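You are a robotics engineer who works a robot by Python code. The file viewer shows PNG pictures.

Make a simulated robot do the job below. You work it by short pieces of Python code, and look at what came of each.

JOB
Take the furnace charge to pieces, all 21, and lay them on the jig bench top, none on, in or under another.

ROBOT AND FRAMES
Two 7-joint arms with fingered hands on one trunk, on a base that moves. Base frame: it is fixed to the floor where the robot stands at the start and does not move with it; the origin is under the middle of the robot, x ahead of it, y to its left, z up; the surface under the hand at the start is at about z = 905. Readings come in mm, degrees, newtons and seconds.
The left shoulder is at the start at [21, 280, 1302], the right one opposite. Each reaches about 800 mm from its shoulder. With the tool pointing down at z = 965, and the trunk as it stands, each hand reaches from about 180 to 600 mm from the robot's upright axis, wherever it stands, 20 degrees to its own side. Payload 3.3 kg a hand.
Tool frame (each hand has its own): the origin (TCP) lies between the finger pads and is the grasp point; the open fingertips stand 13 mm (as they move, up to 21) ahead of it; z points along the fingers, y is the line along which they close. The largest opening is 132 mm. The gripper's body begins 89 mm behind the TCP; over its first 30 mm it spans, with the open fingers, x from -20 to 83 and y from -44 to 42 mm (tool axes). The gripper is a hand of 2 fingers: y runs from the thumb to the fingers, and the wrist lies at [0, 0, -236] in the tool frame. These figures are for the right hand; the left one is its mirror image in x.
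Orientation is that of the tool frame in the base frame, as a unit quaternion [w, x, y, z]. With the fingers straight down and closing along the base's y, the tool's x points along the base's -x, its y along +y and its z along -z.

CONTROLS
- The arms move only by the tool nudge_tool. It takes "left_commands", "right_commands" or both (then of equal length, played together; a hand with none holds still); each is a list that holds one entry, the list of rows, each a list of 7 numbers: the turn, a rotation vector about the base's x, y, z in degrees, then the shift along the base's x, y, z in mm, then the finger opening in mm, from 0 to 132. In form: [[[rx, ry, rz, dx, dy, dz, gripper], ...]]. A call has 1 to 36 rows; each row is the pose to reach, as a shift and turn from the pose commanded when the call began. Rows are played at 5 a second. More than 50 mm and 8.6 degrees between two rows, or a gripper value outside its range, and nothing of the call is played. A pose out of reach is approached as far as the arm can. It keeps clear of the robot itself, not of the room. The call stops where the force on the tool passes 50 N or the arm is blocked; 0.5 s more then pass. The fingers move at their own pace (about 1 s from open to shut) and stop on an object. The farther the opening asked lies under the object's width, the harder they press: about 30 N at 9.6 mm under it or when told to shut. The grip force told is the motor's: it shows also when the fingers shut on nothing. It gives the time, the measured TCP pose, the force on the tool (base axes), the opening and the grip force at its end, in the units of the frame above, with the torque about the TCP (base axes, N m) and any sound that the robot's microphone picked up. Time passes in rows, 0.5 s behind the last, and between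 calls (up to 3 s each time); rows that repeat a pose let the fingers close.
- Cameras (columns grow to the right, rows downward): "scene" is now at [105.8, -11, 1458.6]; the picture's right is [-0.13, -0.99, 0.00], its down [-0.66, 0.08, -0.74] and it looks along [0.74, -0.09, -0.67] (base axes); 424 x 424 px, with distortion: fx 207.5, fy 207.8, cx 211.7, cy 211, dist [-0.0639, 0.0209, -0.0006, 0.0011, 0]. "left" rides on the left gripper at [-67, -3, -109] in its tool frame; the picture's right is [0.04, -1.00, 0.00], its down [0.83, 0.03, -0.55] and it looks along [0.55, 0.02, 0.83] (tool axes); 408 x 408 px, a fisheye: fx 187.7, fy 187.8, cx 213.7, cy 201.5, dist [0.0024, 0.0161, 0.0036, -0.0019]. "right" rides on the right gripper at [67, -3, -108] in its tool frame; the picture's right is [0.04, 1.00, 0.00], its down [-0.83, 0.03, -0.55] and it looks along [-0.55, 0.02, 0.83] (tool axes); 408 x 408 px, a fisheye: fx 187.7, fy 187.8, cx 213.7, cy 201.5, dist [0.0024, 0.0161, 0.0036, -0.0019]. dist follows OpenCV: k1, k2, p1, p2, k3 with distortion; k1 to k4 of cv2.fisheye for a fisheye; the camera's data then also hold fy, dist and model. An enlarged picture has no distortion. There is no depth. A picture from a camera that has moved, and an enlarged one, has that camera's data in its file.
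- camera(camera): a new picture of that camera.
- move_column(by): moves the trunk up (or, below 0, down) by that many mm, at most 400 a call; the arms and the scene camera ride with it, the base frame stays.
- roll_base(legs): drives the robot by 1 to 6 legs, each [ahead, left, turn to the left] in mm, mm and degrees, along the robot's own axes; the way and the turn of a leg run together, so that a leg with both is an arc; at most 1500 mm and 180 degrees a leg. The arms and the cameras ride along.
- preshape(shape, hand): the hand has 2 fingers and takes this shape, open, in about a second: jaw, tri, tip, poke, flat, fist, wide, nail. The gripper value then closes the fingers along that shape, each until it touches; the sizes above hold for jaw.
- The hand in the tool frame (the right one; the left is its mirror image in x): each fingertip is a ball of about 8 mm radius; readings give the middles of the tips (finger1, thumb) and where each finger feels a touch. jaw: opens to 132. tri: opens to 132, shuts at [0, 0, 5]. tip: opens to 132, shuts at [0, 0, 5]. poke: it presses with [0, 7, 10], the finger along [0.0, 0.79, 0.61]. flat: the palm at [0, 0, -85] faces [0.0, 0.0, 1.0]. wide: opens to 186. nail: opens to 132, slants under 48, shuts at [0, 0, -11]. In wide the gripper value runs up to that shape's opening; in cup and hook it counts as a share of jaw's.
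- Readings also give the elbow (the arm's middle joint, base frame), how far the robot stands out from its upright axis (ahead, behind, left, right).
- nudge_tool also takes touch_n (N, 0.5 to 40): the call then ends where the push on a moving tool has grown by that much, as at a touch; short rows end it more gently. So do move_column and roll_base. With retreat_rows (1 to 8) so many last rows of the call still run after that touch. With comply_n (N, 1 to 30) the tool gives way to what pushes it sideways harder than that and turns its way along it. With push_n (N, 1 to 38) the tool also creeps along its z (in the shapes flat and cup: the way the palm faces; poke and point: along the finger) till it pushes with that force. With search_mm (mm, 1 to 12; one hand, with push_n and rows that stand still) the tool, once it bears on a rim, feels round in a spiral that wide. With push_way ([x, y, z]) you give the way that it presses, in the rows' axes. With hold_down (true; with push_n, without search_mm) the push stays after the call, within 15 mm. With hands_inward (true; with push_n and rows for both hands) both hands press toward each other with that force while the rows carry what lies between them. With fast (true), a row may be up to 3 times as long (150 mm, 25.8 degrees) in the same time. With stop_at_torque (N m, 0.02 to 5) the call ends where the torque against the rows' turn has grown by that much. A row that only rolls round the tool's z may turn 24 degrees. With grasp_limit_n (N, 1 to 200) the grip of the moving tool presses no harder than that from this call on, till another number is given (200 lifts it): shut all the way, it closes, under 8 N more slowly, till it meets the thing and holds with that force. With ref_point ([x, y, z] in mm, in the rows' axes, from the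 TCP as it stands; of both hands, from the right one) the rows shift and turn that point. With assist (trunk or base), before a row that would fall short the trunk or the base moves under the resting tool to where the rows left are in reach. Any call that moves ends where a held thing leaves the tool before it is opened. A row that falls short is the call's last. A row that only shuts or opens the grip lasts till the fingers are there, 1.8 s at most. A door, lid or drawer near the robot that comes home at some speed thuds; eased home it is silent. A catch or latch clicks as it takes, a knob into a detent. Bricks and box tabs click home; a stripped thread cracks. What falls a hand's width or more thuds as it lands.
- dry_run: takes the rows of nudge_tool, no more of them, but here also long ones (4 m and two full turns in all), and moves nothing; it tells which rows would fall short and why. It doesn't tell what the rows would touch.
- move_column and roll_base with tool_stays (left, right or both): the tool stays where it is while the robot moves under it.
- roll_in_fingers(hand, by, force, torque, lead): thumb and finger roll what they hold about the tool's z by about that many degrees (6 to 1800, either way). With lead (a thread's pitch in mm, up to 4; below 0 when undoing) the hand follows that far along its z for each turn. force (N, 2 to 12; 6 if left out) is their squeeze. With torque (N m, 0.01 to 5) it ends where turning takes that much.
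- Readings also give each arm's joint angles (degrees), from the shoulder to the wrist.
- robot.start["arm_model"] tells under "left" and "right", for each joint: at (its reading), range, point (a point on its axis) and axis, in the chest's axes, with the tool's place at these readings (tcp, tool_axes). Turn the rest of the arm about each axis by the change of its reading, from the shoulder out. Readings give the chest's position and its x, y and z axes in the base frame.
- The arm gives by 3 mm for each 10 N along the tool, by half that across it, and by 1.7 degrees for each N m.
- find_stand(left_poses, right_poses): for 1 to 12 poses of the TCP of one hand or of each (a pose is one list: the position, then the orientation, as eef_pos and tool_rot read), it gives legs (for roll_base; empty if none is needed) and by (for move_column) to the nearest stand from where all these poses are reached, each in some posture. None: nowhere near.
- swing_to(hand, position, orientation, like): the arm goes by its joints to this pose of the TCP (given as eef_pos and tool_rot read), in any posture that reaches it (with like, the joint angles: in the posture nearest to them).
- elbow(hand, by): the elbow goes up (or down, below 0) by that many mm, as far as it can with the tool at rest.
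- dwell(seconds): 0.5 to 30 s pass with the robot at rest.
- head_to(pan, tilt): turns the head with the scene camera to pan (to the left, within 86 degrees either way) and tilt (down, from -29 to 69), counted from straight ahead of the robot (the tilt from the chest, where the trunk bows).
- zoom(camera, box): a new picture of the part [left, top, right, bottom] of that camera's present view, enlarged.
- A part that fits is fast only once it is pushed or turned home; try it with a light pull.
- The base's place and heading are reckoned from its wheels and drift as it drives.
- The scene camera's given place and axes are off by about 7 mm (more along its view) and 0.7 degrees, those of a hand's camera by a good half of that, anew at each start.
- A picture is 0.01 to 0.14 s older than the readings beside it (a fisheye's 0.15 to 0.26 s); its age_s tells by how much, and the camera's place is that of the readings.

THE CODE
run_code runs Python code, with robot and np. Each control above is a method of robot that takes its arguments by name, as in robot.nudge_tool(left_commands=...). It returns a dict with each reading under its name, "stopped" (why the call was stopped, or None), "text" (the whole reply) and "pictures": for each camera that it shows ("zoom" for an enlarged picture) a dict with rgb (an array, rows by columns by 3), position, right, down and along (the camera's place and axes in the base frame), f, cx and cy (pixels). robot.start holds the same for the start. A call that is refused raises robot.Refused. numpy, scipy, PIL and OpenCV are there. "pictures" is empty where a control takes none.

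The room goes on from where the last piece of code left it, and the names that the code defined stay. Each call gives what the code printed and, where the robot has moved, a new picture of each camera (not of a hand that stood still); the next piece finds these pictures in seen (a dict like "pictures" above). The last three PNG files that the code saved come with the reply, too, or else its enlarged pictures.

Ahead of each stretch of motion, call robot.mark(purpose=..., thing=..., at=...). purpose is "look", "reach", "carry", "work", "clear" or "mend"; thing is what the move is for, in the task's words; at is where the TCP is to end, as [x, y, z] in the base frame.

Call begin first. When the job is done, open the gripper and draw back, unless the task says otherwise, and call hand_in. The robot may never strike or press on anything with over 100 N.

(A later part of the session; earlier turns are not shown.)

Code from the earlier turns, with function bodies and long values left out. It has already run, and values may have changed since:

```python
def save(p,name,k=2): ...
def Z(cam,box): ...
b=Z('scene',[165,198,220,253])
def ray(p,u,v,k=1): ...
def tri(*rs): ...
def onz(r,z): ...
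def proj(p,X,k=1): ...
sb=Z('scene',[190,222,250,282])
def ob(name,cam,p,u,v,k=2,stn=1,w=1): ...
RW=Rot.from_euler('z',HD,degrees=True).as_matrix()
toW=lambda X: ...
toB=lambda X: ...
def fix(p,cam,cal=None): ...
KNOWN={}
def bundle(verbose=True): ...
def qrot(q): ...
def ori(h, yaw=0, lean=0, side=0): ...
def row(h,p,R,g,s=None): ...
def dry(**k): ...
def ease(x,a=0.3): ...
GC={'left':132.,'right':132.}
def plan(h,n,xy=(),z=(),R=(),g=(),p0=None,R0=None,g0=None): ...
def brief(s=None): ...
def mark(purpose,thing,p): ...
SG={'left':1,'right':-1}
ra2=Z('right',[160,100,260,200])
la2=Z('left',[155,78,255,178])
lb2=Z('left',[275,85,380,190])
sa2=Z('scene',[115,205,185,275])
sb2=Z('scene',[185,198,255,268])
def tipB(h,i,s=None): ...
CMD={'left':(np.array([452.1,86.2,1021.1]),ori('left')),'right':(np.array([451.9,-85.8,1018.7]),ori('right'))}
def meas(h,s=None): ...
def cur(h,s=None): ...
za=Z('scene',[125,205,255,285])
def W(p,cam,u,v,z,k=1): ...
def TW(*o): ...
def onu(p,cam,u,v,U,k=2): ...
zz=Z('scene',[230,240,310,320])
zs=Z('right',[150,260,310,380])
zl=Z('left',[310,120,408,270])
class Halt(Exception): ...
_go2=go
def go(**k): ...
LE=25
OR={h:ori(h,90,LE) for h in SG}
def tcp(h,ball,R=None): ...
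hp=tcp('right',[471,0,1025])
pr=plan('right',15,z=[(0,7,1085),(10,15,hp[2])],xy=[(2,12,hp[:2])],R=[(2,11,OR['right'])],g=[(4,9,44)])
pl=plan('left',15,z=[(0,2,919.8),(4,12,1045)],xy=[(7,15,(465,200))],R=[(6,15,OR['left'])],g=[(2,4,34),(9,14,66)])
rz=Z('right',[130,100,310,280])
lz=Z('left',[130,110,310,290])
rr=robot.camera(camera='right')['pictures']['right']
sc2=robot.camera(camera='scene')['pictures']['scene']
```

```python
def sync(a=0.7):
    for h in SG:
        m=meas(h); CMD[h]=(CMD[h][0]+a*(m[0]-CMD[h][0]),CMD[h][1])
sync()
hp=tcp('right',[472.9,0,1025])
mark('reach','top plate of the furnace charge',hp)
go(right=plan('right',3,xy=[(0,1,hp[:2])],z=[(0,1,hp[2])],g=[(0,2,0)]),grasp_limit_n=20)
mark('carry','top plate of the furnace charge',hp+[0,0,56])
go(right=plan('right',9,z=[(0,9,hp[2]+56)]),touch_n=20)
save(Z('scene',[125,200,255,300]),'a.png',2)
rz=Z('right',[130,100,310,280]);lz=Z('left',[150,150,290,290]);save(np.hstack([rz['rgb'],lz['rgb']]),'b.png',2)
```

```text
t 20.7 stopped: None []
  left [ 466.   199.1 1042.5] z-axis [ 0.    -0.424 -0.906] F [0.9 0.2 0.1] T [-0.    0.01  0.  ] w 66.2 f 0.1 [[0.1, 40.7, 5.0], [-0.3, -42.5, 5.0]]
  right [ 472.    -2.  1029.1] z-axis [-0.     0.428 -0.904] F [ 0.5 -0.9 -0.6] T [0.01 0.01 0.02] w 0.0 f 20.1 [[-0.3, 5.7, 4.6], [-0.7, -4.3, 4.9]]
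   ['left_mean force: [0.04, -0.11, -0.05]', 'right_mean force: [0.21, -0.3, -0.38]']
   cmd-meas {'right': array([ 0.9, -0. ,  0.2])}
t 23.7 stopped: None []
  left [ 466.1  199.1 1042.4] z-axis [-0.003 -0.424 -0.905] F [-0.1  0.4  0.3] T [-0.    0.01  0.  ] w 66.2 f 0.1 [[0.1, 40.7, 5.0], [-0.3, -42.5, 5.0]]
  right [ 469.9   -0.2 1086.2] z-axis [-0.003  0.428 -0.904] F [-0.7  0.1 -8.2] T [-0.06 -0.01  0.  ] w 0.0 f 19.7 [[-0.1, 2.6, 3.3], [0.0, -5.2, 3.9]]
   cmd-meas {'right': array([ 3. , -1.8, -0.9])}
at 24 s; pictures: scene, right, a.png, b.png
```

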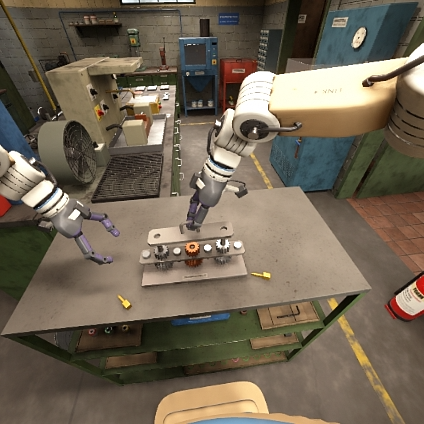

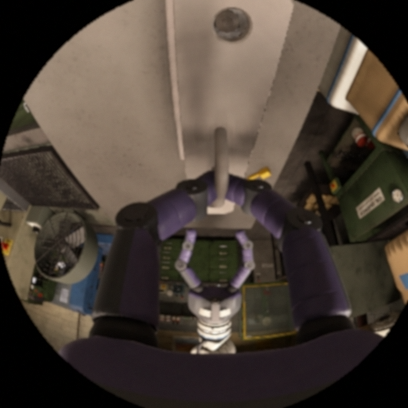

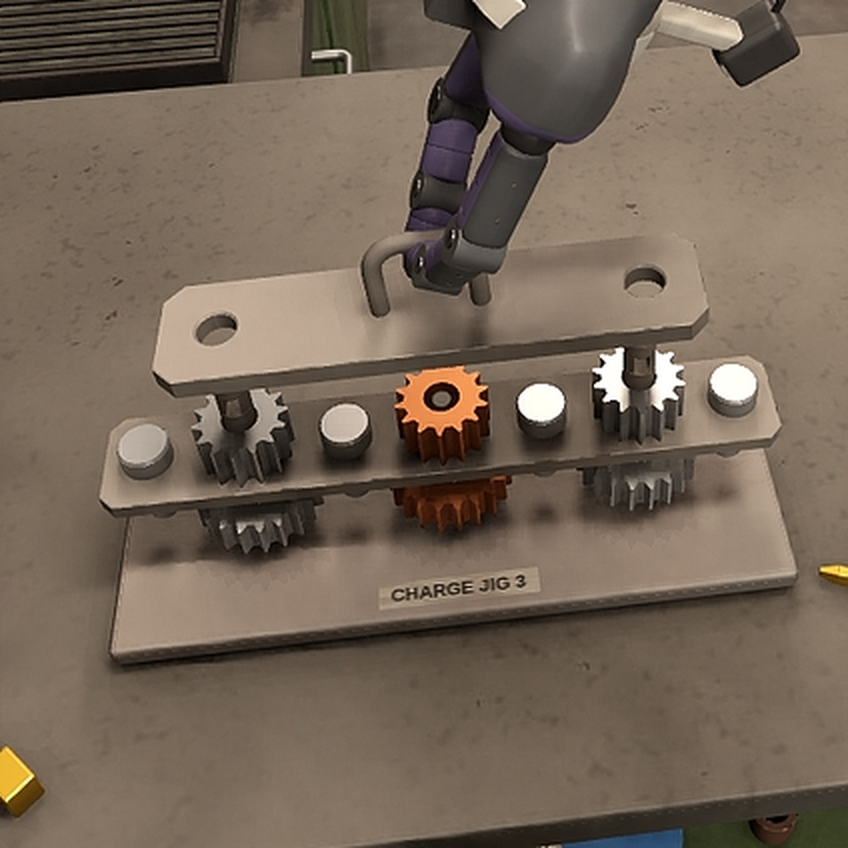

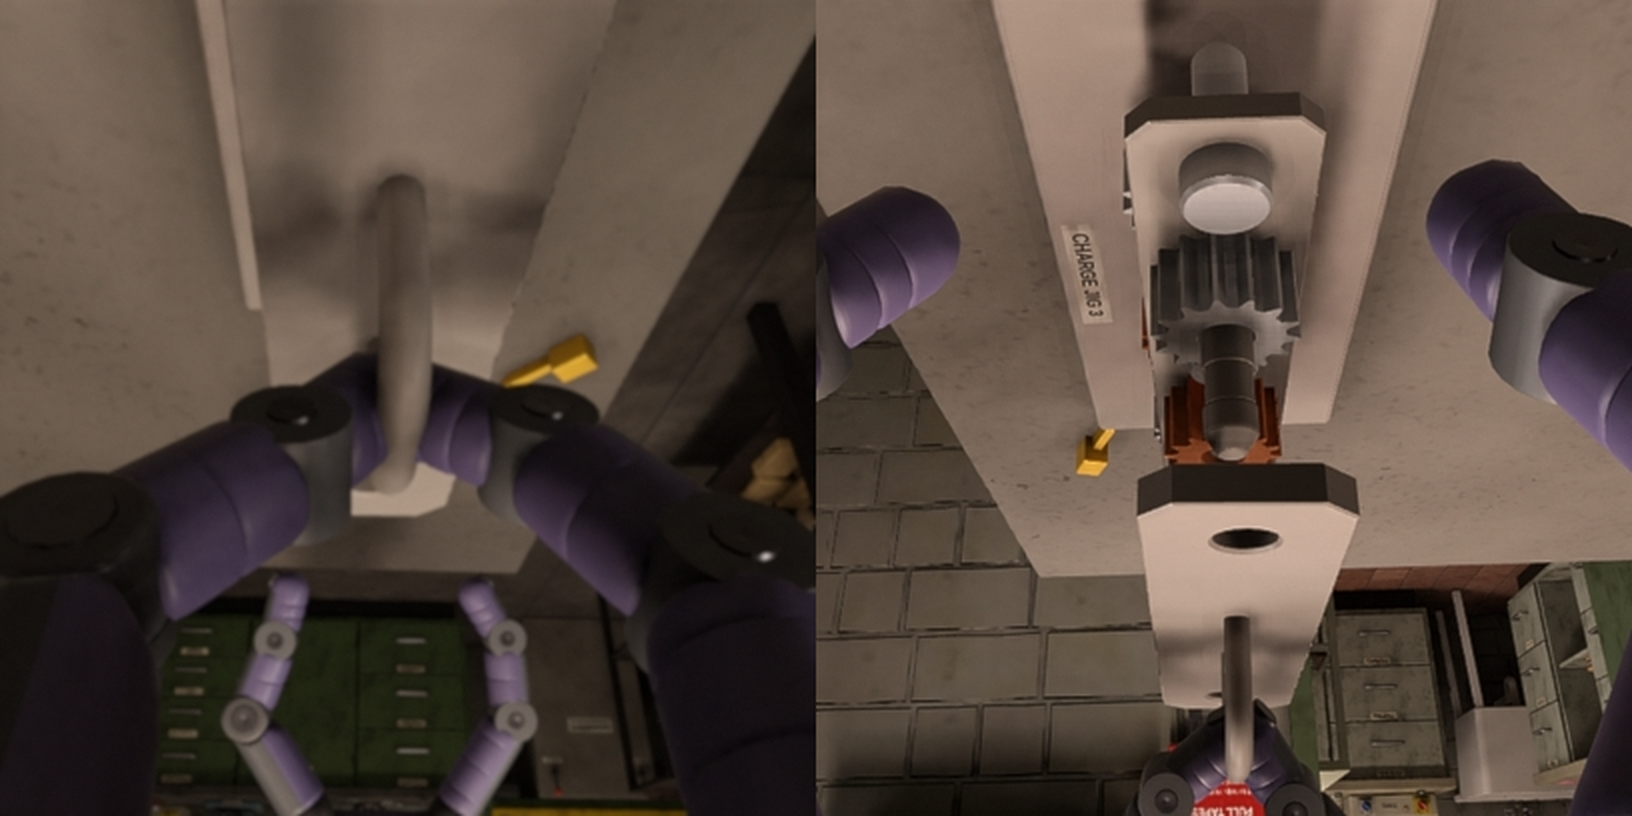

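```python
sz=Z('scene',[125,200,255,300])
print('holeL',TW((sz,'scene',216,328,2),(lz,'left',1245-816,538,2)),'holeR',onu(sz,'scene',645,281,471),onu(sz,'scene',216,328,473))
print('holeR right cam',TW((sz,'scene',645,281,2),(seen['right'],'right',232,24,1)))
g1=Z('scene',[135,228,185,278]);g2=Z('scene',[168,226,218,276]);g3=Z('scene',[200,224,250,274])
save(g1,'a.png',2);save(g2,'b.png',2);save(g3,'c.png',2)
```

```text
holeL (array([ 477.3,   85.3, 1048.1]), array([0.2, 0.2])) holeR [ 471.   -86.  1055.3] [ 473.    84.1 1053.1]
holeR right cam (array([ 469.8,  -86.1, 1056.6]), array([0.3, 0.3]))
at 24 s; pictures: a.png, b.png, c.png
```

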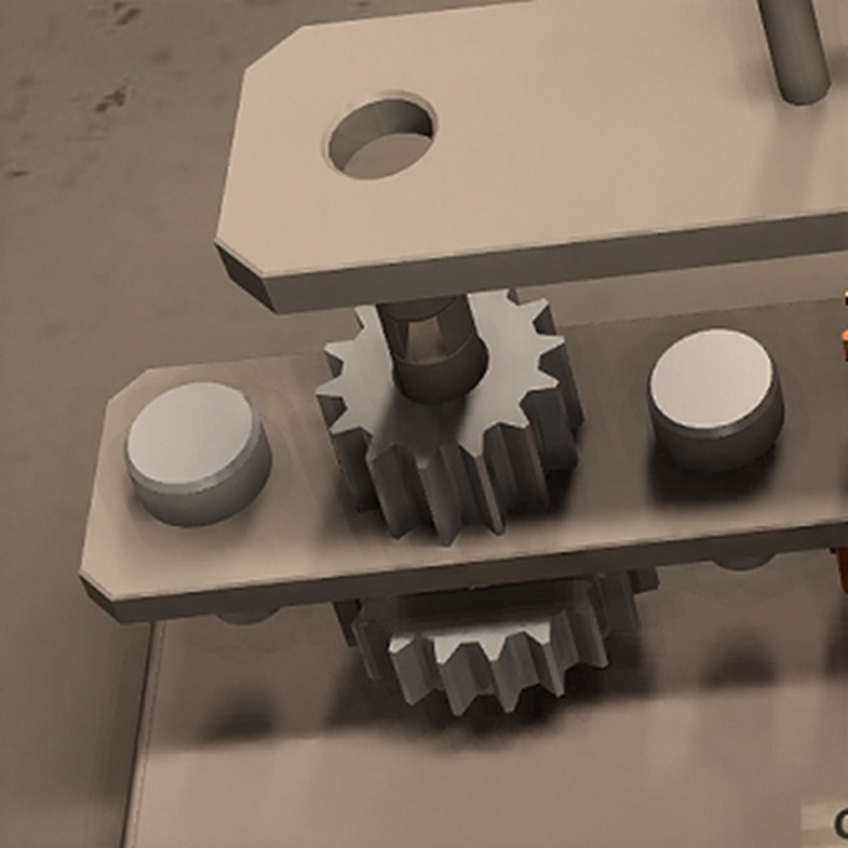

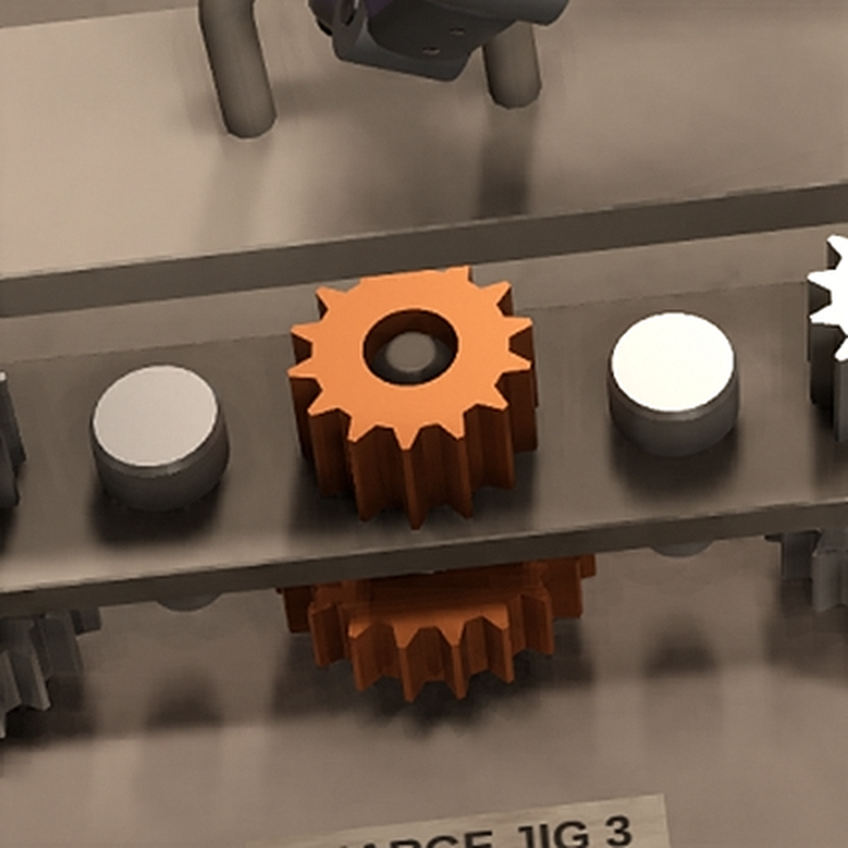

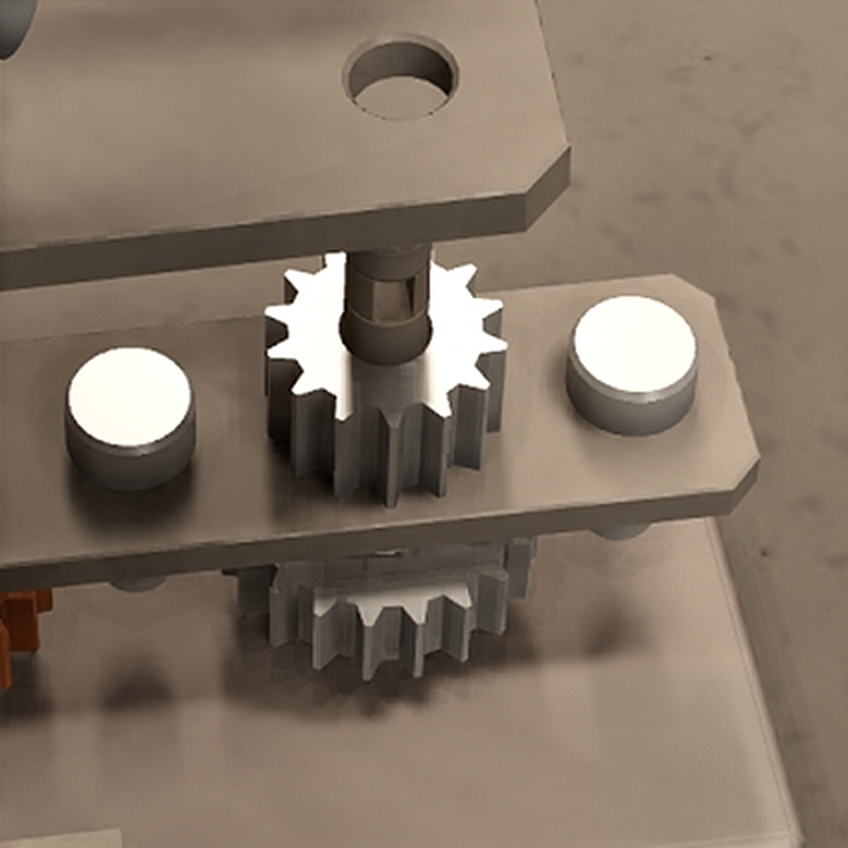

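```python
UC=lambda v:473.0+v*0.0135
print('UG L top',onu(g1,'scene',437,368,474.1),'M',onu(g2,'scene',411,347,473),'R',onu(g3,'scene',387,330,471.8),'mid post',onu(g2,'scene',410,352,473))
print('UG dia',W(g2,'scene',290,374,994,2),W(g2,'scene',532,322,994,2),'front tooth top/bottom',onu(g2,'scene',409,447,452),onu(g2,'scene',416,528,452))
for g_,uv in[(g1,(192,432)),(g1,(712,380)),(g2,(156,415)),(g2,(673,362)),(g3,(130,396)),(g3,(635,344))]: print('pin',W(g_,'scene',*uv,982.6,2))
print('pin dia',W(g2,'scene',90,440,980,2),W(g2,'scene',223,420,980,2))
for uv in [(300,590),(424,553)]: print('tray front top',W(g2,'scene',*uv,971,2))
for g_,uv in[(g1,(117,598)),(g1,(80,573)),(g1,(107,401)),(g1,(146,370)),(g3,(731,490)),(g3,(760,455)),(g3,(714,297)),(g3,(671,275))]: print('tray',W(g_,'scene',*uv,971,2))
print('tray thick',onu(g1,'scene',117,598,451),onu(g1,'scene',122,622,451))
for uv in[(1072,287),(1612,230),(1124,398),(1508,344),(1152,100),(1530,95)]: print('joint',onu(sb2,'scene',uv[0]-848,uv[1],439)-[448.9,-84.2,1077])
for uv in[(546,374),(778,347),(580,421),(716,397)]: print('joint10',onu(za,'scene',*uv,397)-[406.7,-86.9,1019.7])
```

```text
UG L top [474.1  86.6 993.6] M [473.    0.3 993.8] R [471.8 -85.  993.3] mid post [473.    0.6 992.6]
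UG dia [470.2  20.1 994. ] [475.1 -19.6 994. ] front tooth top/bottom [452.    1.8 995.5] [452.    2.4 973.8]
pin [475.4 128.6 982.6]
pin [473.6  43.3 982.6]
pin [473.9  43.1 982.6]
pin [472.5 -42.2 982.6]
pin [472.7 -42.2 982.6]
pin [ 471.3 -127.2  982.6]
pin dia [472.4  54.2 980. ] [473.3  32.5 980. ]
tray front top [444.7  21.8 971. ]
tray front top [448.9   1.5 971. ]
tray [452.8 140.9 971. ]
tray [458.5 147.5 971. ]
tray [492.9 147.3 971. ]
tray [498.6 141.4 971. ]
tray [ 448.2 -139.   971. ]
tray [ 454.4 -145.4  971. ]
tray [ 488.2 -145.8  971. ]
tray [ 494.1 -139.5  971. ]
tray thick [451.  140.  973.5] [451.  140.9 966.8]
joint [-9.9 49.6 45.2]
joint [ -9.9 -52.6  45.1]
joint [-9.9 40.9 13.2]
joint [ -9.9 -34.7  16.6]
joint [-9.9 33.6 89. ]
joint [ -9.9 -34.   81.2]
joint10 [-9.7 46.7 94.6]
joint10 [ -9.7 -30.8  95. ]
joint10 [-9.7 35.8 68. ]
joint10 [ -9.7 -11.2  72.5]
at 24 s; pictures: none, as the robot has not moved
```

```python
def hand_spheres(h,w):
    sg=1 if h=='right' else -1
    b=w/2+8; dip=np.interp(w,[0,36,132],[27,38,75]); pip=np.interp(w,[0,36,132],[41,51,68])
    zd=np.interp(w,[0,36,132],[-9,-15,-19]); zp=np.interp(w,[0,36,132],[-40,-45,-49])
    S=[]
    for s in(1,-1):
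        pts=np.array([[0,s*b,5],[0,s*dip,zd],[0,s*pip,zp],[0,s*30,-85]]);rad=[8.5,10,11.5,12]
        for i in range(3):
            for t in np.linspace(0,1,4,endpoint=False): S.append([*(pts[i]*(1-t)+pts[i+1]*t),rad[i]*(1-t)+rad[i+1]*t])
    for y in(-24,0,24):
        for z in(-108,-130): S.append([0,y,z,23])
    for z in(-160,-195,-236): S.append([0,0,z,45])
    S+= [[sg*72,-3,-117,19],[sg*48,-3,-130,12],[-sg*35,0,-135,14]]
    return np.array(S)
ENV={'bench':('b',[578,0,880],[248,485,25.3]),'base':('b',[473,1.5,911],[60,150,6.5]),
 'postL':('c',474.1,85.2,7.5,917,1027),'postR':('c',471.8,-85.3,7.5,917,1026),'postM':('c',473,0,7.5,917,993),
 'tray':('b',[473.3,.5,967.5],[25,147,4]),'wL':('c',380,193,28,905,922),'wR':('c',404,-182,28,905,922)}
POS={'L':(474.1,85.4),'M':(473,0),'R':(471.8,-85.3)}
for k,(u,v) in POS.items():
    ENV['UG'+k]=('c',u,v,21,971,994);ENV['G'+k]=('c',u,v,29,930,951);ENV['S'+k]=('c',u,v,15,951,964);ENV['s'+k]=('c',u,v,15,917,930)
PIN={'P1':(475,128.2),'P2':(473.7,42.8),'P3':(472.5,-42.6),'P4':(471.1,-127.5)}
for k,(u,v) in PIN.items(): ENV[k]=('c',u,v,11,935,983)
def dist(o,X):
    if o[0]=='b':
        d=np.abs(X-o[1])-o[2]
    else:
        d=np.c_[np.hypot(X[:,0]-o[1],X[:,1]-o[2])-o[3],np.abs(X[:,2]-(o[4]+o[5])/2)-(o[5]-o[4])/2]
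    return np.linalg.norm(np.maximum(d,0),axis=1)+np.minimum(d.max(1),0)
def clear(pl,skip=(),held=None,lim=12):
    # pl: dict hand->rows ; held: dict hand->(n,4) spheres as offsets from the TCP in W axes
    out={};n=len(next(iter(pl.values())));prev={h:(CMD[h][0],CMD[h][1],GC[h]) for h in SG}
    for i in range(n):
        for f in(.34,.67,1):
            SS={}
            for h in SG:
                a_=prev[h];b_=pl[h][i] if h in pl else a_
                p=a_[0]+(b_[0]-a_[0])*f;S=hand_spheres(h,max(a_[2]+(b_[2]-a_[2])*f,WH.get(h,0) if held and h in held else 0))
                X=b_[1].apply(S[:,:3])+p;SS[h]=(X,S[:,3])
                sets=[(h,X,S[:,3])]
                if held and h in held: sets.append((h+'-load',held[h][:,:3]+p,held[h][:,3]))
                for nm,X,rr_ in sets:
                    for k,o in ENV.items():
                        if k in skip: continue
                        d=(dist(o,X)-rr_).min()
                        if d<out.get((nm,k),(1e9,))[0]: out[(nm,k)]=(round(d,1),i+1)
            d=(np.linalg.norm(SS['left'][0][:,None]-SS['right'][0][None],axis=2)-SS['left'][1][:,None]-SS['right'][1][None]).min()
            if d<out.get(('hands',''),(1e9,))[0]: out[('hands','')]=(round(d,1),i+1)
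        prev={h:(pl[h][i] if h in pl else prev[h]) for h in SG}
    print({k:(float(v[0]),v[1]) for k,v in out.items() if v[0]<lim or k[0]=='hands'})
WH={}
print('shank end',onu(lz,'left',1219-816,50,475),TW((b,'scene',646,533,2),(zs,'right',405,325,3)),onu(b,'scene',646,533,468))
zr=CMD['right'][0][2]
pr=plan('right',17,xy=[(0,5,(530,-2)),(1,12,(548,-290))],z=[(0,3,zr+8),(7,15,953),(14,17,944)])
gp=tcp('left',[*POS['L'],985])
pl=plan('left',17,xy=[(6,14,gp[:2])],z=[(6,14,gp[2])],g=[(6,10,60),(14,17,25)])
plate=np.array([[du,dv,-42,5] for du in(-21,0,21) for dv in np.linspace(-104,104,15)],float)
clear({'left':pl,'right':pr},skip=['UGL'],held={'right':plate})
go(left=pl,right=pr,only_check=True)
```

```text
shank end [475.  147.8 951.5] (array([ 470.2, -129.8,  932.6]), array([0.2, 0.2])) [ 468.  -130.4  935.4]
{('left', 'postL'): (4.5, 17), ('left', 'tray'): (4.7, 16), ('right-load', 'bench'): (-8.3, 17), ('hands', ''): (186.0, 1)}
left max step 22.258474264187193 0.0
right max step 40.14255615879237 0.0
['every row is in reach', 'left fingertips at the last pose, as now bent (base frame): [[601.0, 168.0, 985.0], [680.0, 144.0, 985.0]]']
at 24 s; pictures: scene
```

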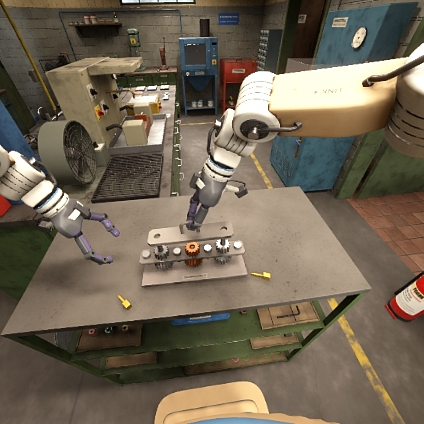

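```python
mark('carry','top plate of the furnace charge',[548,-290,944])
go(left=pl,right=pr,grasp_limit_n=15)
save(Z('scene',[120,200,310,320]),'a.png',2)
rz=Z('right',[130,100,310,280]);lz2=Z('left',[130,100,310,280]);save(np.hstack([rz['rgb'],lz2['rgb']]),'b.png',2)
```

```text
t 28.4 stopped: None []
  left [476.2  86.6 991. ] z-axis [-0.003 -0.424 -0.905] F [-2.2 -2.   0. ] T [-0.02  0.04  0.03] w 34.7 f 12.8 [[0.2, 27.2, 4.8], [0.6, -23.2, 4.0]]
  right [ 548.8 -294.1  945.2] z-axis [-0.002  0.429 -0.903] F [0.1 0.  0.4] T [-0.01 -0.03  0.01] w 0.0 f 15.1 [[-0.2, 9.8, 7.0], [-0.3, -5.1, 4.7]]
   ['left_touch: [[-1.0, 22.3, 4.4], [-0.8, -16.9, 3.8]]']
   cmd-meas {'left': array([-2.1,  0.8, -1.7]), 'right': array([-0.8,  4.1, -1.2])}
at 29 s; pictures: scene, right, left, a.png, b.png
```

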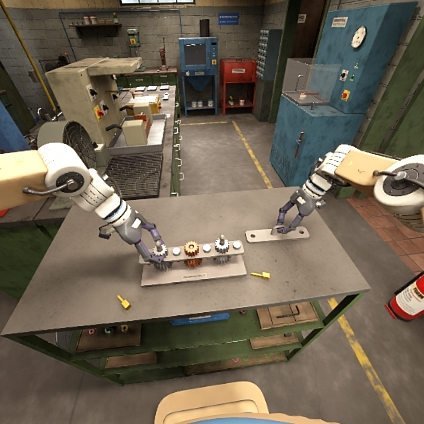

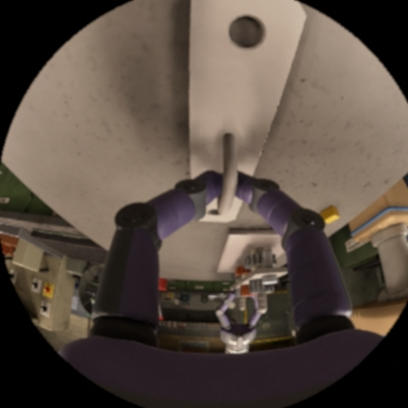

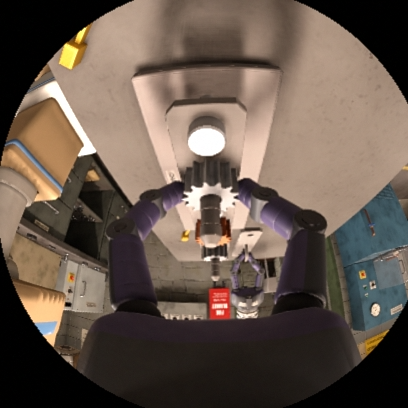

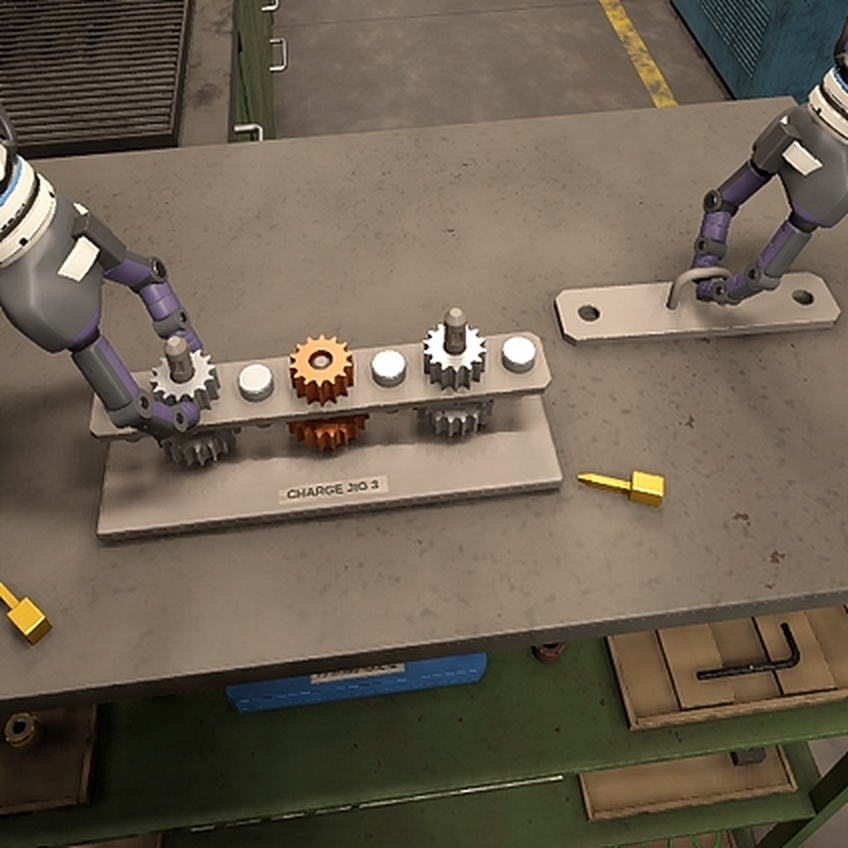

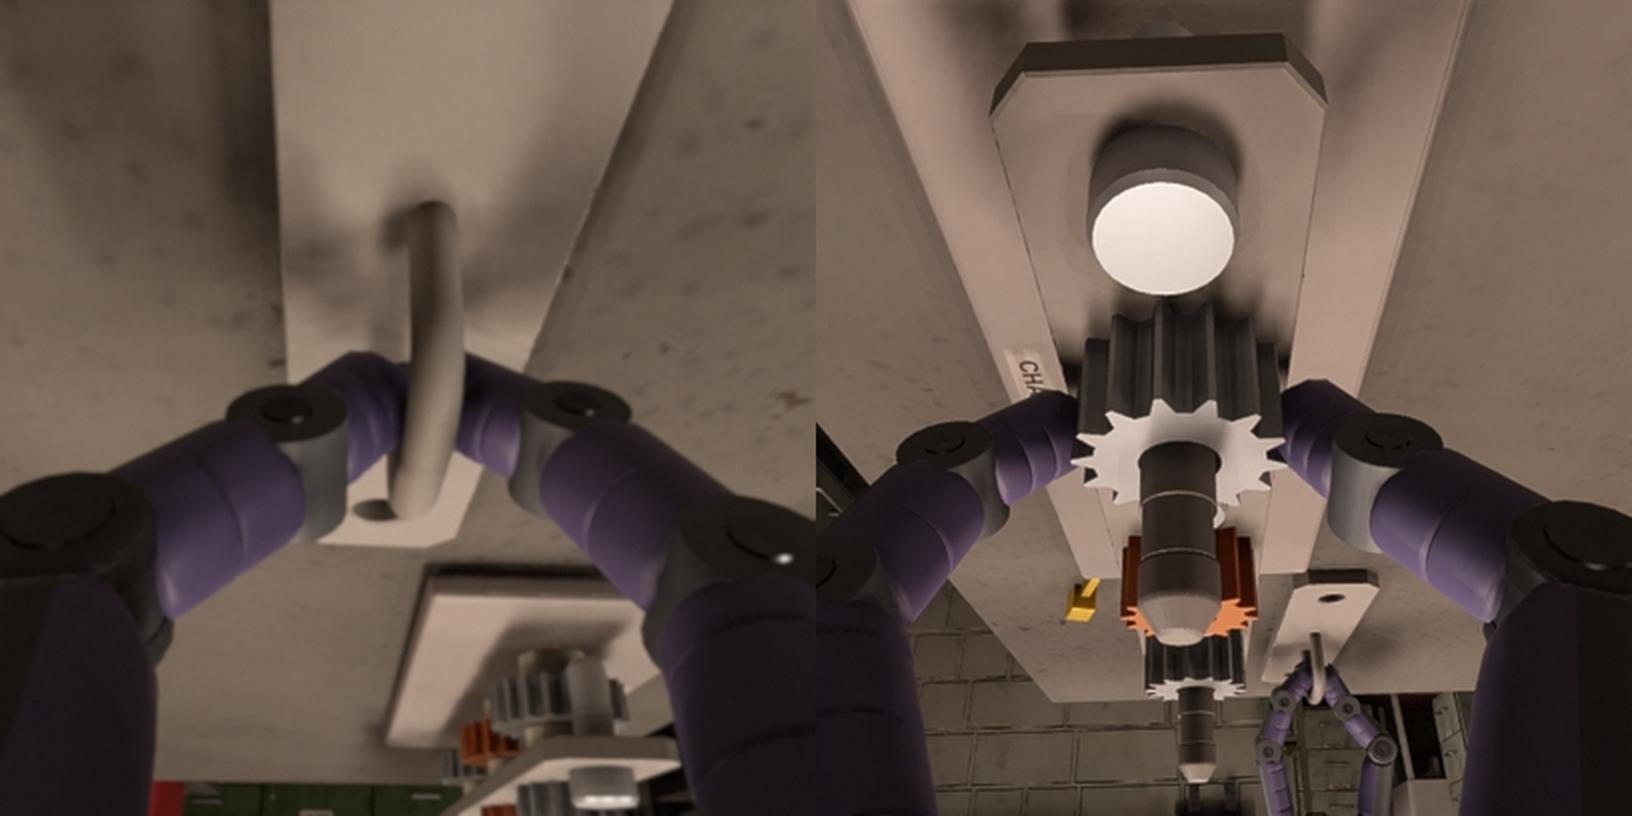

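```python
MOUNT={}
for h in SG:
    p_=robot.start['pictures'][h]; Rq=qrot(robot.start[h+'_tool_rot']); M=np.array([p_['right'],p_['down'],p_['along']]).T
    MOUNT[h]=np.linalg.solve(M,np.array(robot.start[h+'_eef_pos'])-p_['position'])
def settled(h):
    p_=robot.camera(camera=h)['pictures'][h]; M=np.array([p_['right'],p_['down'],p_['along']]).T
    return toW(p_['position']+M@MOUNT[h])
print({h:(settled(h),CMD[h][0]) for h in SG})
ENV['plate']=('b',[549,-292,910],[30,110,5]);ENV['handle']=('b',[549,-292,930],[6,26,27])
def ring(r,zlo,zhi,n=10):
    return np.array([[(r-3)*np.cos(t),(r-3)*np.sin(t),z,3] for t in np.linspace(0,2*np.pi,n,endpoint=False) for z in(zlo+3,zhi-3)])
def load(h,r,zlo,zhi):
    o=ring(r,zlo,zhi); o[:,:3]+=CMD[h][1].apply([0,0,4.7]); return o
BZ=905.3
n=18
zl=CMD['left'][0][2]; drop=971.3-BZ
pl=plan('left',n,z=[(0,6,zl+68),(8,16,zl-drop+5),(15,18,zl-drop-1)],xy=[(5.5,15,(390,420))])
gp=tcp('right',[*POS['R'],985])
pr=plan('right',n,g=[(0,2,46),(6,9,60),(15,17,25)],z=[(2,6,1010),(10,14,gp[2])],xy=[(4.5,11,(gp[0],-290)),(5,14,gp[:2])])
WH['left']=36
clear({'left':pl,'right':pr},skip=['UGL','UGR','handle'],held={'left':load('left',21,-15,8)})
clear({'right':pr[2:]},skip=['UGR'])
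go(left=pl,right=pr,only_check=True)
```

```text
{'left': (array([477.3,  89.2, 991.2]), array([474.1,  87.4, 989.3])), 'right': (array([ 550.2, -293.4,  944.6]), array([ 548., -290.,  944.]))}
{('left', 'bench'): (3.9, 18), ('left', 'postL'): (10.0, 1), ('left', 'tray'): (6.3, 1), ('left-load', 'bench'): (-2.3, 18), ('left-load', 'postL'): (7.3, 1), ('left-load', 'tray'): (0.0, 1), ('left-load', 'SL'): (7.9, 1), ('right', 'postR'): (4.5, 17), ('right', 'tray'): (4.7, 17), ('hands', ''): (355.1, 7)}
{('left', 'postL'): (4.5, 1), ('left', 'tray'): (4.7, 1), ('left', 'UGL'): (-9.0, 1), ('right', 'postR'): (4.5, 15), ('right', 'tray'): (4.7, 15), ('right', 'handle'): (0.3, 1), ('hands', ''): (153.4, 15)}
left max step 56.500363022410525 0.0
Traceback (most recent call last):
  File "code25", line 24, in <module>
    go(left=pl,right=pr,only_check=True)
    ~~^^^^^^^^^^^^^^^^^^^^^^^^^^^^^^^^^^
  File "code18", line 5, in go
    s=_go2(**k)
  File "code14", line 12, in go
    s=_go(**k)
  File "code10", line 43, in go
    assert dp<=50 and dr<=8.6,(h,dp,dr)
           ^^^^^^^^^^^^^^^^^^
AssertionError: ('left', np.float64(56.500363022410525), np.float64(0.0))
at 32 s; pictures: none, as the robot has not moved
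```

```python
CMD['left']=(CMD['left'][0]+[1.8,0,1.2],CMD['left'][1]); CMD['right']=(CMD['right'][0]+[-0.8,-0.8,0.6],CMD['right'][1])
n=20
zl=CMD['left'][0][2]
pl=plan('left',n,z=[(0,6,zl+68),(9,18,zl-drop+5),(17,20,zl-drop-1)],xy=[(0,2,(474.5,87.4)),(5.5,17.5,(390,415))])
pr=plan('right',n,g=[(0,2,46),(6,9,60),(17,19,25)],z=[(2,6,1010),(11,16,gp[2])],xy=[(4.5,12,(gp[0],-290)),(5,16,gp[:2])])
clear({'left':pl,'right':pr},skip=['UGL','UGR','handle'],held={'left':load('left',21,-15,8)})
mark('carry','left upper gear of the furnace charge',pl[-1][0])
go(left=pl,right=pr,grasp_limit_n=13)
def look(box=[60,200,330,330]):
    save(Z('scene',box),'a.png',2.4)
    global rz,lz2
    rz=Z('right',[130,100,310,280]);lz2=Z('left',[130,100,310,280]);save(np.hstack([lz2['rgb'],rz['rgb']]),'b.png',1.6)
look()
```

```text
{('left', 'bench'): (5.1, 20), ('left', 'postL'): (8.4, 1), ('left', 'tray'): (7.5, 1), ('left-load', 'bench'): (-1.1, 20), ('left-load', 'postL'): (5.9, 1), ('left-load', 'tray'): (1.2, 1), ('left-load', 'SL'): (8.8, 1), ('left-load', 'P2'): (11.7, 1), ('right', 'postR'): (4.5, 19), ('right', 'tray'): (4.7, 19), ('hands', ''): (356.2, 7)}
t 36.9 stopped: None []
  left [390.4 414.5 923.4] z-axis [ 0.    -0.421 -0.907] F [ 0.7  0.2 -0.5] T [ 0.03 -0.02 -0.01] w 32.7 f 13.0 [[-0.2, 25.7, 5.5], [0.1, -23.3, 5.4]]
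  right [471.  -87.6 993.3] z-axis [ 0.004  0.425 -0.905] F [ 0.4 -3.5  7.9] T [ 0.19 -0.09  0.06] w 30.7 f 10.0 [[-0.2, 22.6, 4.6], [0.0, -23.3, 5.7]]
   ['left_touch: [[-0.5, 21.4, 4.5], [-1.0, -17.7, 4.5]]']
   cmd-meas {'left': array([-0.4,  0.5,  0.1]), 'right': array([ 0.8,  0.3, -4. ])}
at 37 s; pictures: scene, right, left, a.png, b.png
```

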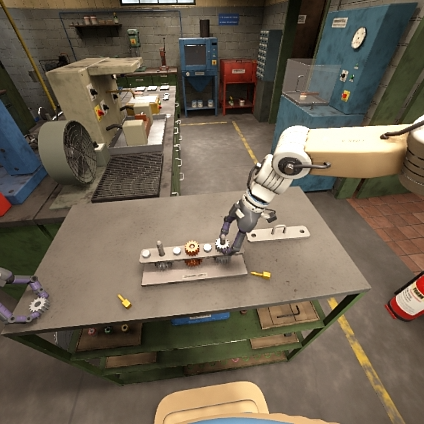

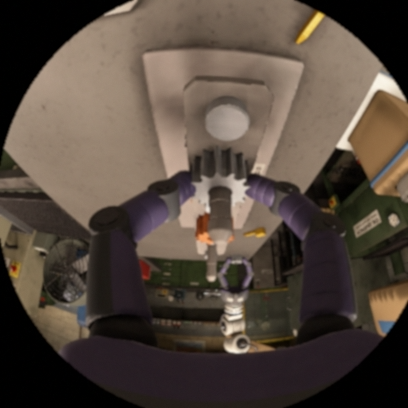

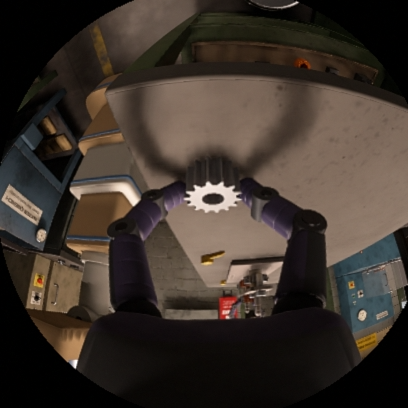

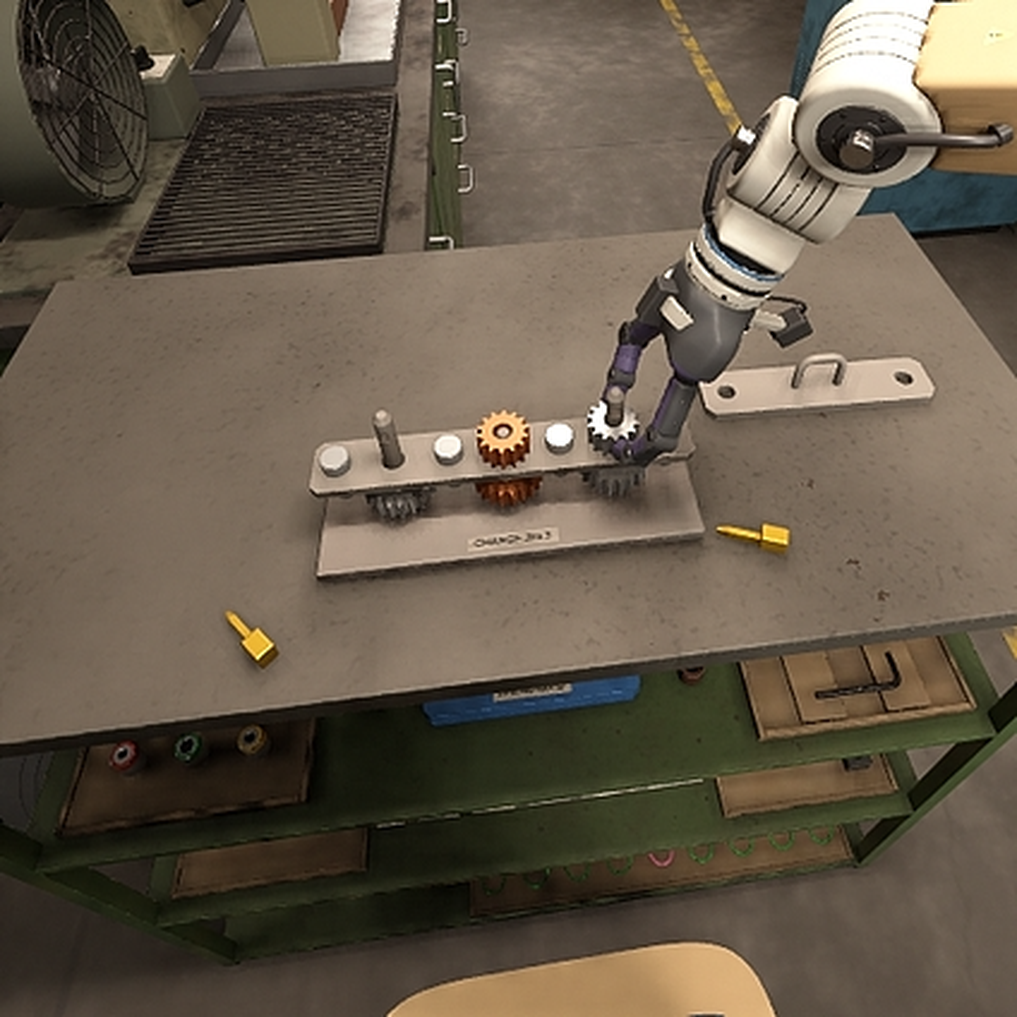

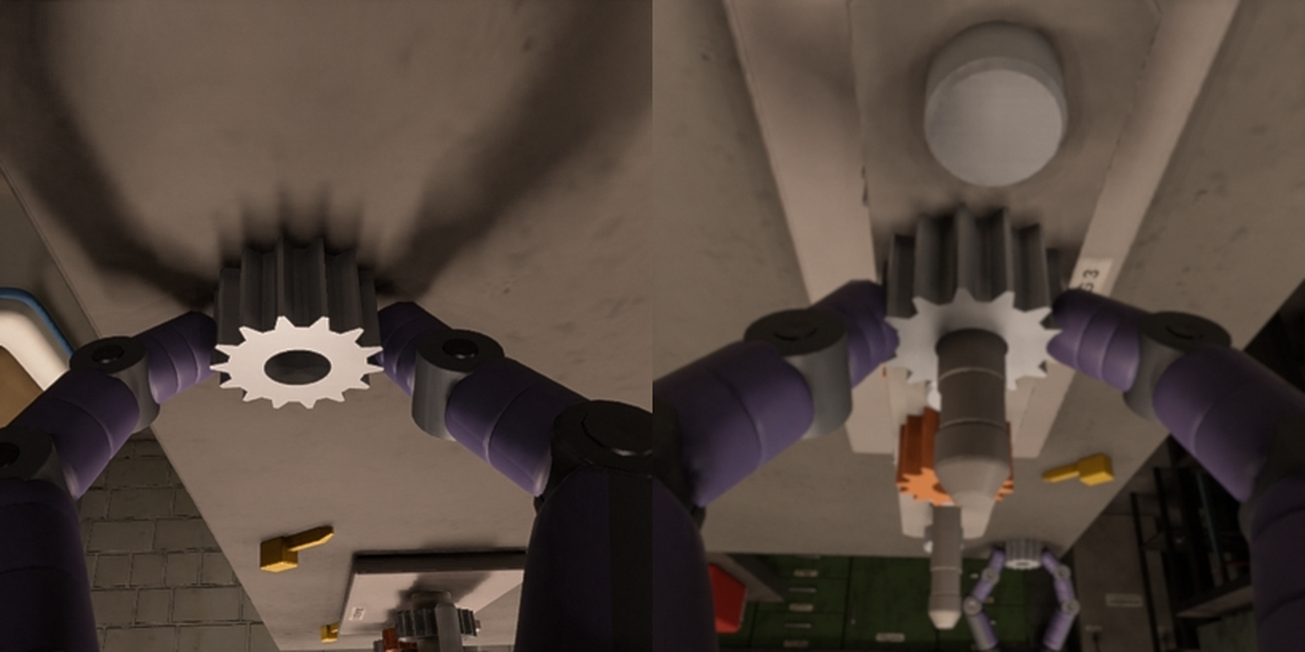

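```python
ST=robot.dwell(seconds=0.5);brief();print(ST['text'][-700:])
save(Z('scene',[200,220,255,275]),'a.png',2)
lzz=Z('left',[225,255,285,315]);save(lzz,'b.png',2)
```

```text
t 37.5 stopped: None []
  left [390.1 414.9 923.4] z-axis [ 0.    -0.422 -0.907] F [ 0.9 -0.2  0.5] T [ 0.02 -0.03  0.05] w 32.7 f 13.4 [[-0.2, 25.7, 5.5], [0.1, -23.3, 5.4]]
  right [470.3 -87.5 994. ] z-axis [ 0.004  0.425 -0.905] F [-0.6 -2.7 10.4] T [-0.03 -0.04  0.04] w 31.7 f 12.4 [[-0.7, 22.2, 5.0], [-0.4, -22.5, 4.3]]
   ['left_mean force: [-0.04, -0.24, -0.52]', 'left_touch: [[-0.6, 20.8, 4.1], [-1.1, -17.5, 3.8]]', 'right_mean force: [-0.18, -2.95, 7.35]']
585.1, -7.5, 994.0]
right_tool_rot: [0.176, -0.582, 0.784, 0.128]
right_wrist_force: [-1.3, -2.4, 10.4]
right_mean force: [-0.18, -2.95, 7.35]
right_ft_torque: [-0.04, -0.03, 0.04]
right_grip_width: 31.7
right_finger_force: 12.4
right_shape: jaw
right_fingertips: [[-0.7, 22.2, 5.0], [-0.4, -22.5, 4.3]]
right_joint angles: [99.0, 17.3, -114.3, 75.6, -47.0, 24.7, -23.5]
right_elbow: [350.9, -205.9, 1327.1]
trunk travel left (down, up): [-581.0, 180.0]
robot x, y, heading: [160.1, 212.1, -16.8]
stands out: [535.0, 280.0, 588.0, 415.0]
chest position: [166.5, 212.3, 1297.6]
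chest axes: [[0.9566, -0.2913, -0.0105], [0.2913, 0.9566, -0.0013], [0.0104, -0.0018, 0.9999]]
head pan, tilt: [-7.3, 41.9]
at 38 s; pictures: scene, a.png, b.png
```

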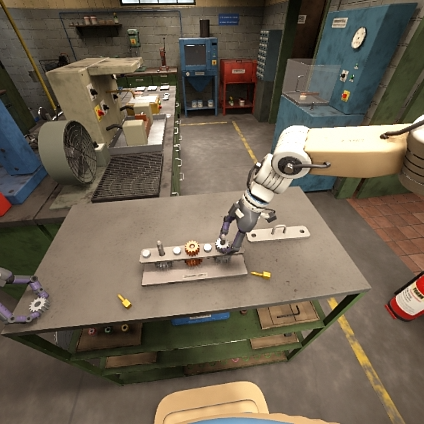

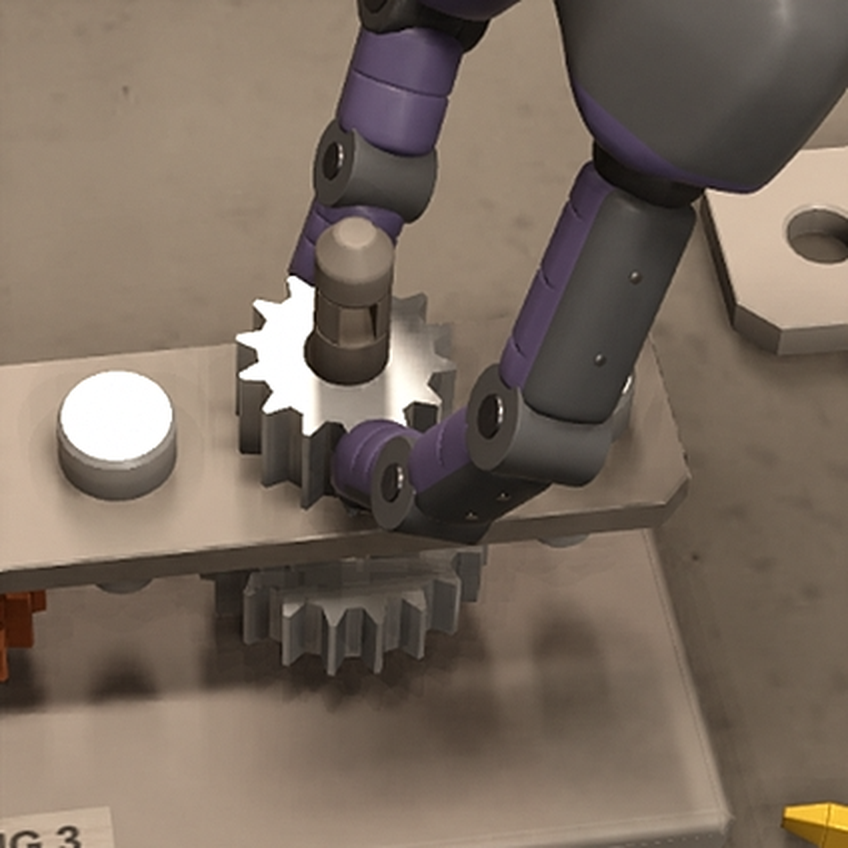

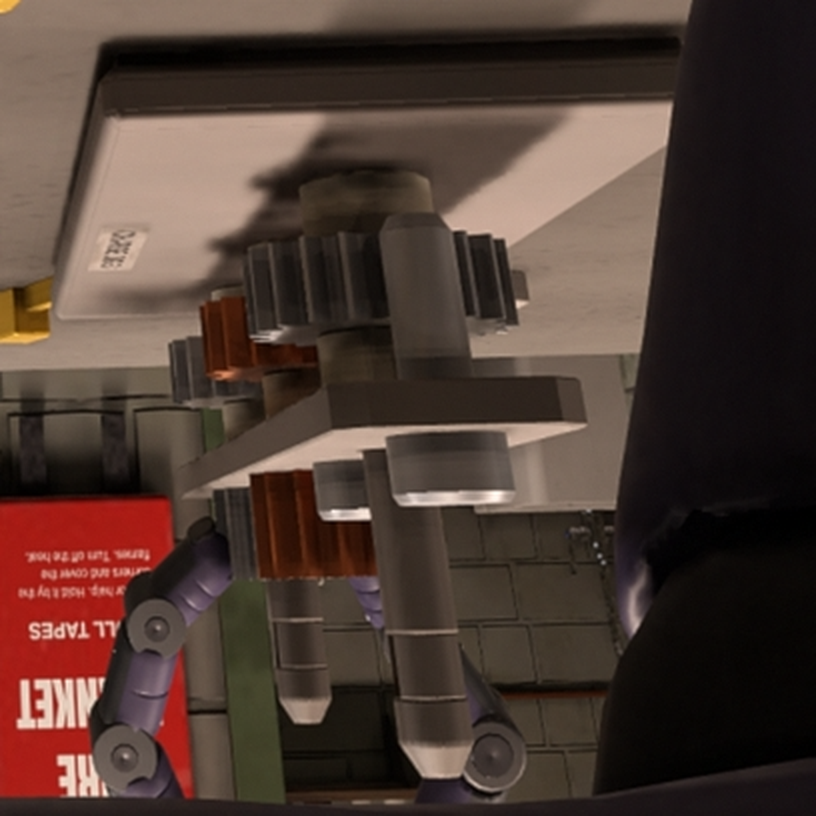

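```python
ENV['UGL']=('c',390,412.5,21,905,929);WH['left']=0
zr=CMD['right'][0][2]
pr=plan('right',6,z=[(0,6,zr+28)])
pl=plan('left',6,g=[(0,2,58)],z=[(2,6,985)],xy=[(3.5,6,(396,390))])
mark('carry','right upper gear of the furnace charge',pr[-1][0])
go(left=pl,right=pr)
save(Z('scene',[200,215,255,270]),'a.png',2)
rz=Z('right',[130,100,310,280]);save(rz,'b.png',1.6)
```

```text
t 40.5 stopped: stopped in row 6 (right hand): the held thing left the tool; the commanded pose is now the measured one ['stopped in row 6 (right hand): the held thing left the tool; the commanded pose is now the measured one']
  left [394.3 389.2 986.6] z-axis [ 0.001 -0.423 -0.906] F [ 0.8 -0.6  0.5] T [ 0.04 -0.03  0.04] w 57.8 f 0.0 [[0.3, 36.4, 4.9], [0.3, -37.9, 5.1]]
  right [ 469.9  -86.7 1018. ] z-axis [ 0.003  0.423 -0.906] F [ 0.2  0.7 -0.6] T [-0.02  0.03  0.  ] w 24.8 f 0.0 [[0.3, 20.2, 4.7], [0.2, -21.2, 5.9]]
   cmd-meas {'left': array([0., 0., 0.]), 'right': array([0., 0., 0.])}
Traceback (most recent call last):
  File "code28", line 7, in <module>
    go(left=pl,right=pr)
    ~~^^^^^^^^^^^^^^^^^^
  File "code18", line 6, in go
    if s and s['stopped'] and not('touch_n' in k and 'changed by as much' in s['stopped']): raise Halt(s['stopped'])
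                                                                                            ^^^^^^^^^^^^^^^^^^^^^^^^
Halt: stopped in row 6 (right hand): the held thing left the tool; the commanded pose is now the measured one
at 40 s; pictures: scene, right, left
```

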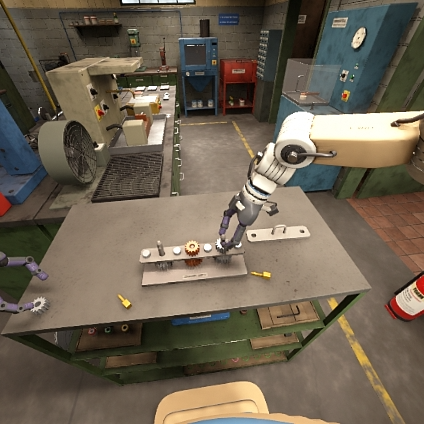

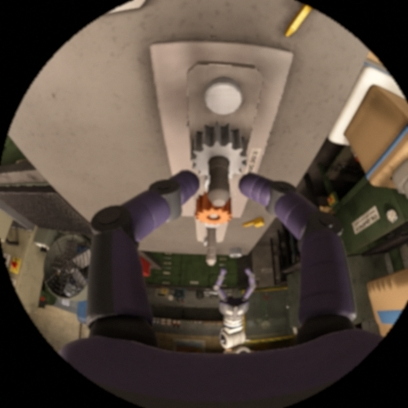

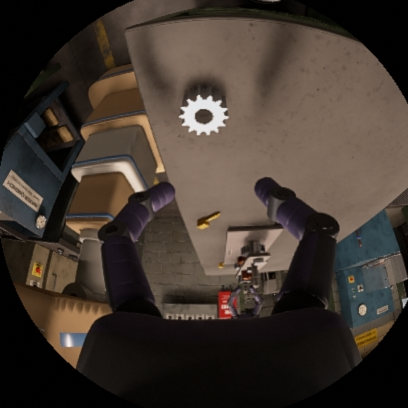

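```python
ENV['UGRj']=ENV['UGR']
n=14
gr=tcp('right',[*POS['R'],982]); gl=tcp('left',[*POS['M'],982])
pr=plan('right',n,g=[(5,8,58)],z=[(8,13,gr[2])],xy=[(8,12,gr[:2])])
pl=plan('left',n,z=[(0,5,1025),(9,13.5,gl[2])],xy=[(0,7,(gl[0],389)),(0,12.5,gl[:2])])
clear({'left':pl,'right':pr},skip=[])
mark('mend','right upper gear of the furnace charge',gr)
go(left=pl,right=pr,only_check=True)
```

```text
{('left', 'tray'): (7.1, 14), ('left', 'UGM'): (7.5, 14), ('right', 'postR'): (2.6, 1), ('right', 'tray'): (6.2, 13), ('right', 'UGR'): (7.2, 11), ('right', 'UGRj'): (7.2, 11), ('hands', ''): (67.9, 13)}
left max step 47.21790199286121 0.0
right max step 9.095429900109679 0.0
['every row is in reach', 'left fingertips at the last pose, as now bent (base frame): [[578.0, 86.0, 981.0], [649.0, 64.0, 981.0]]']
at 40 s; pictures: scene
```

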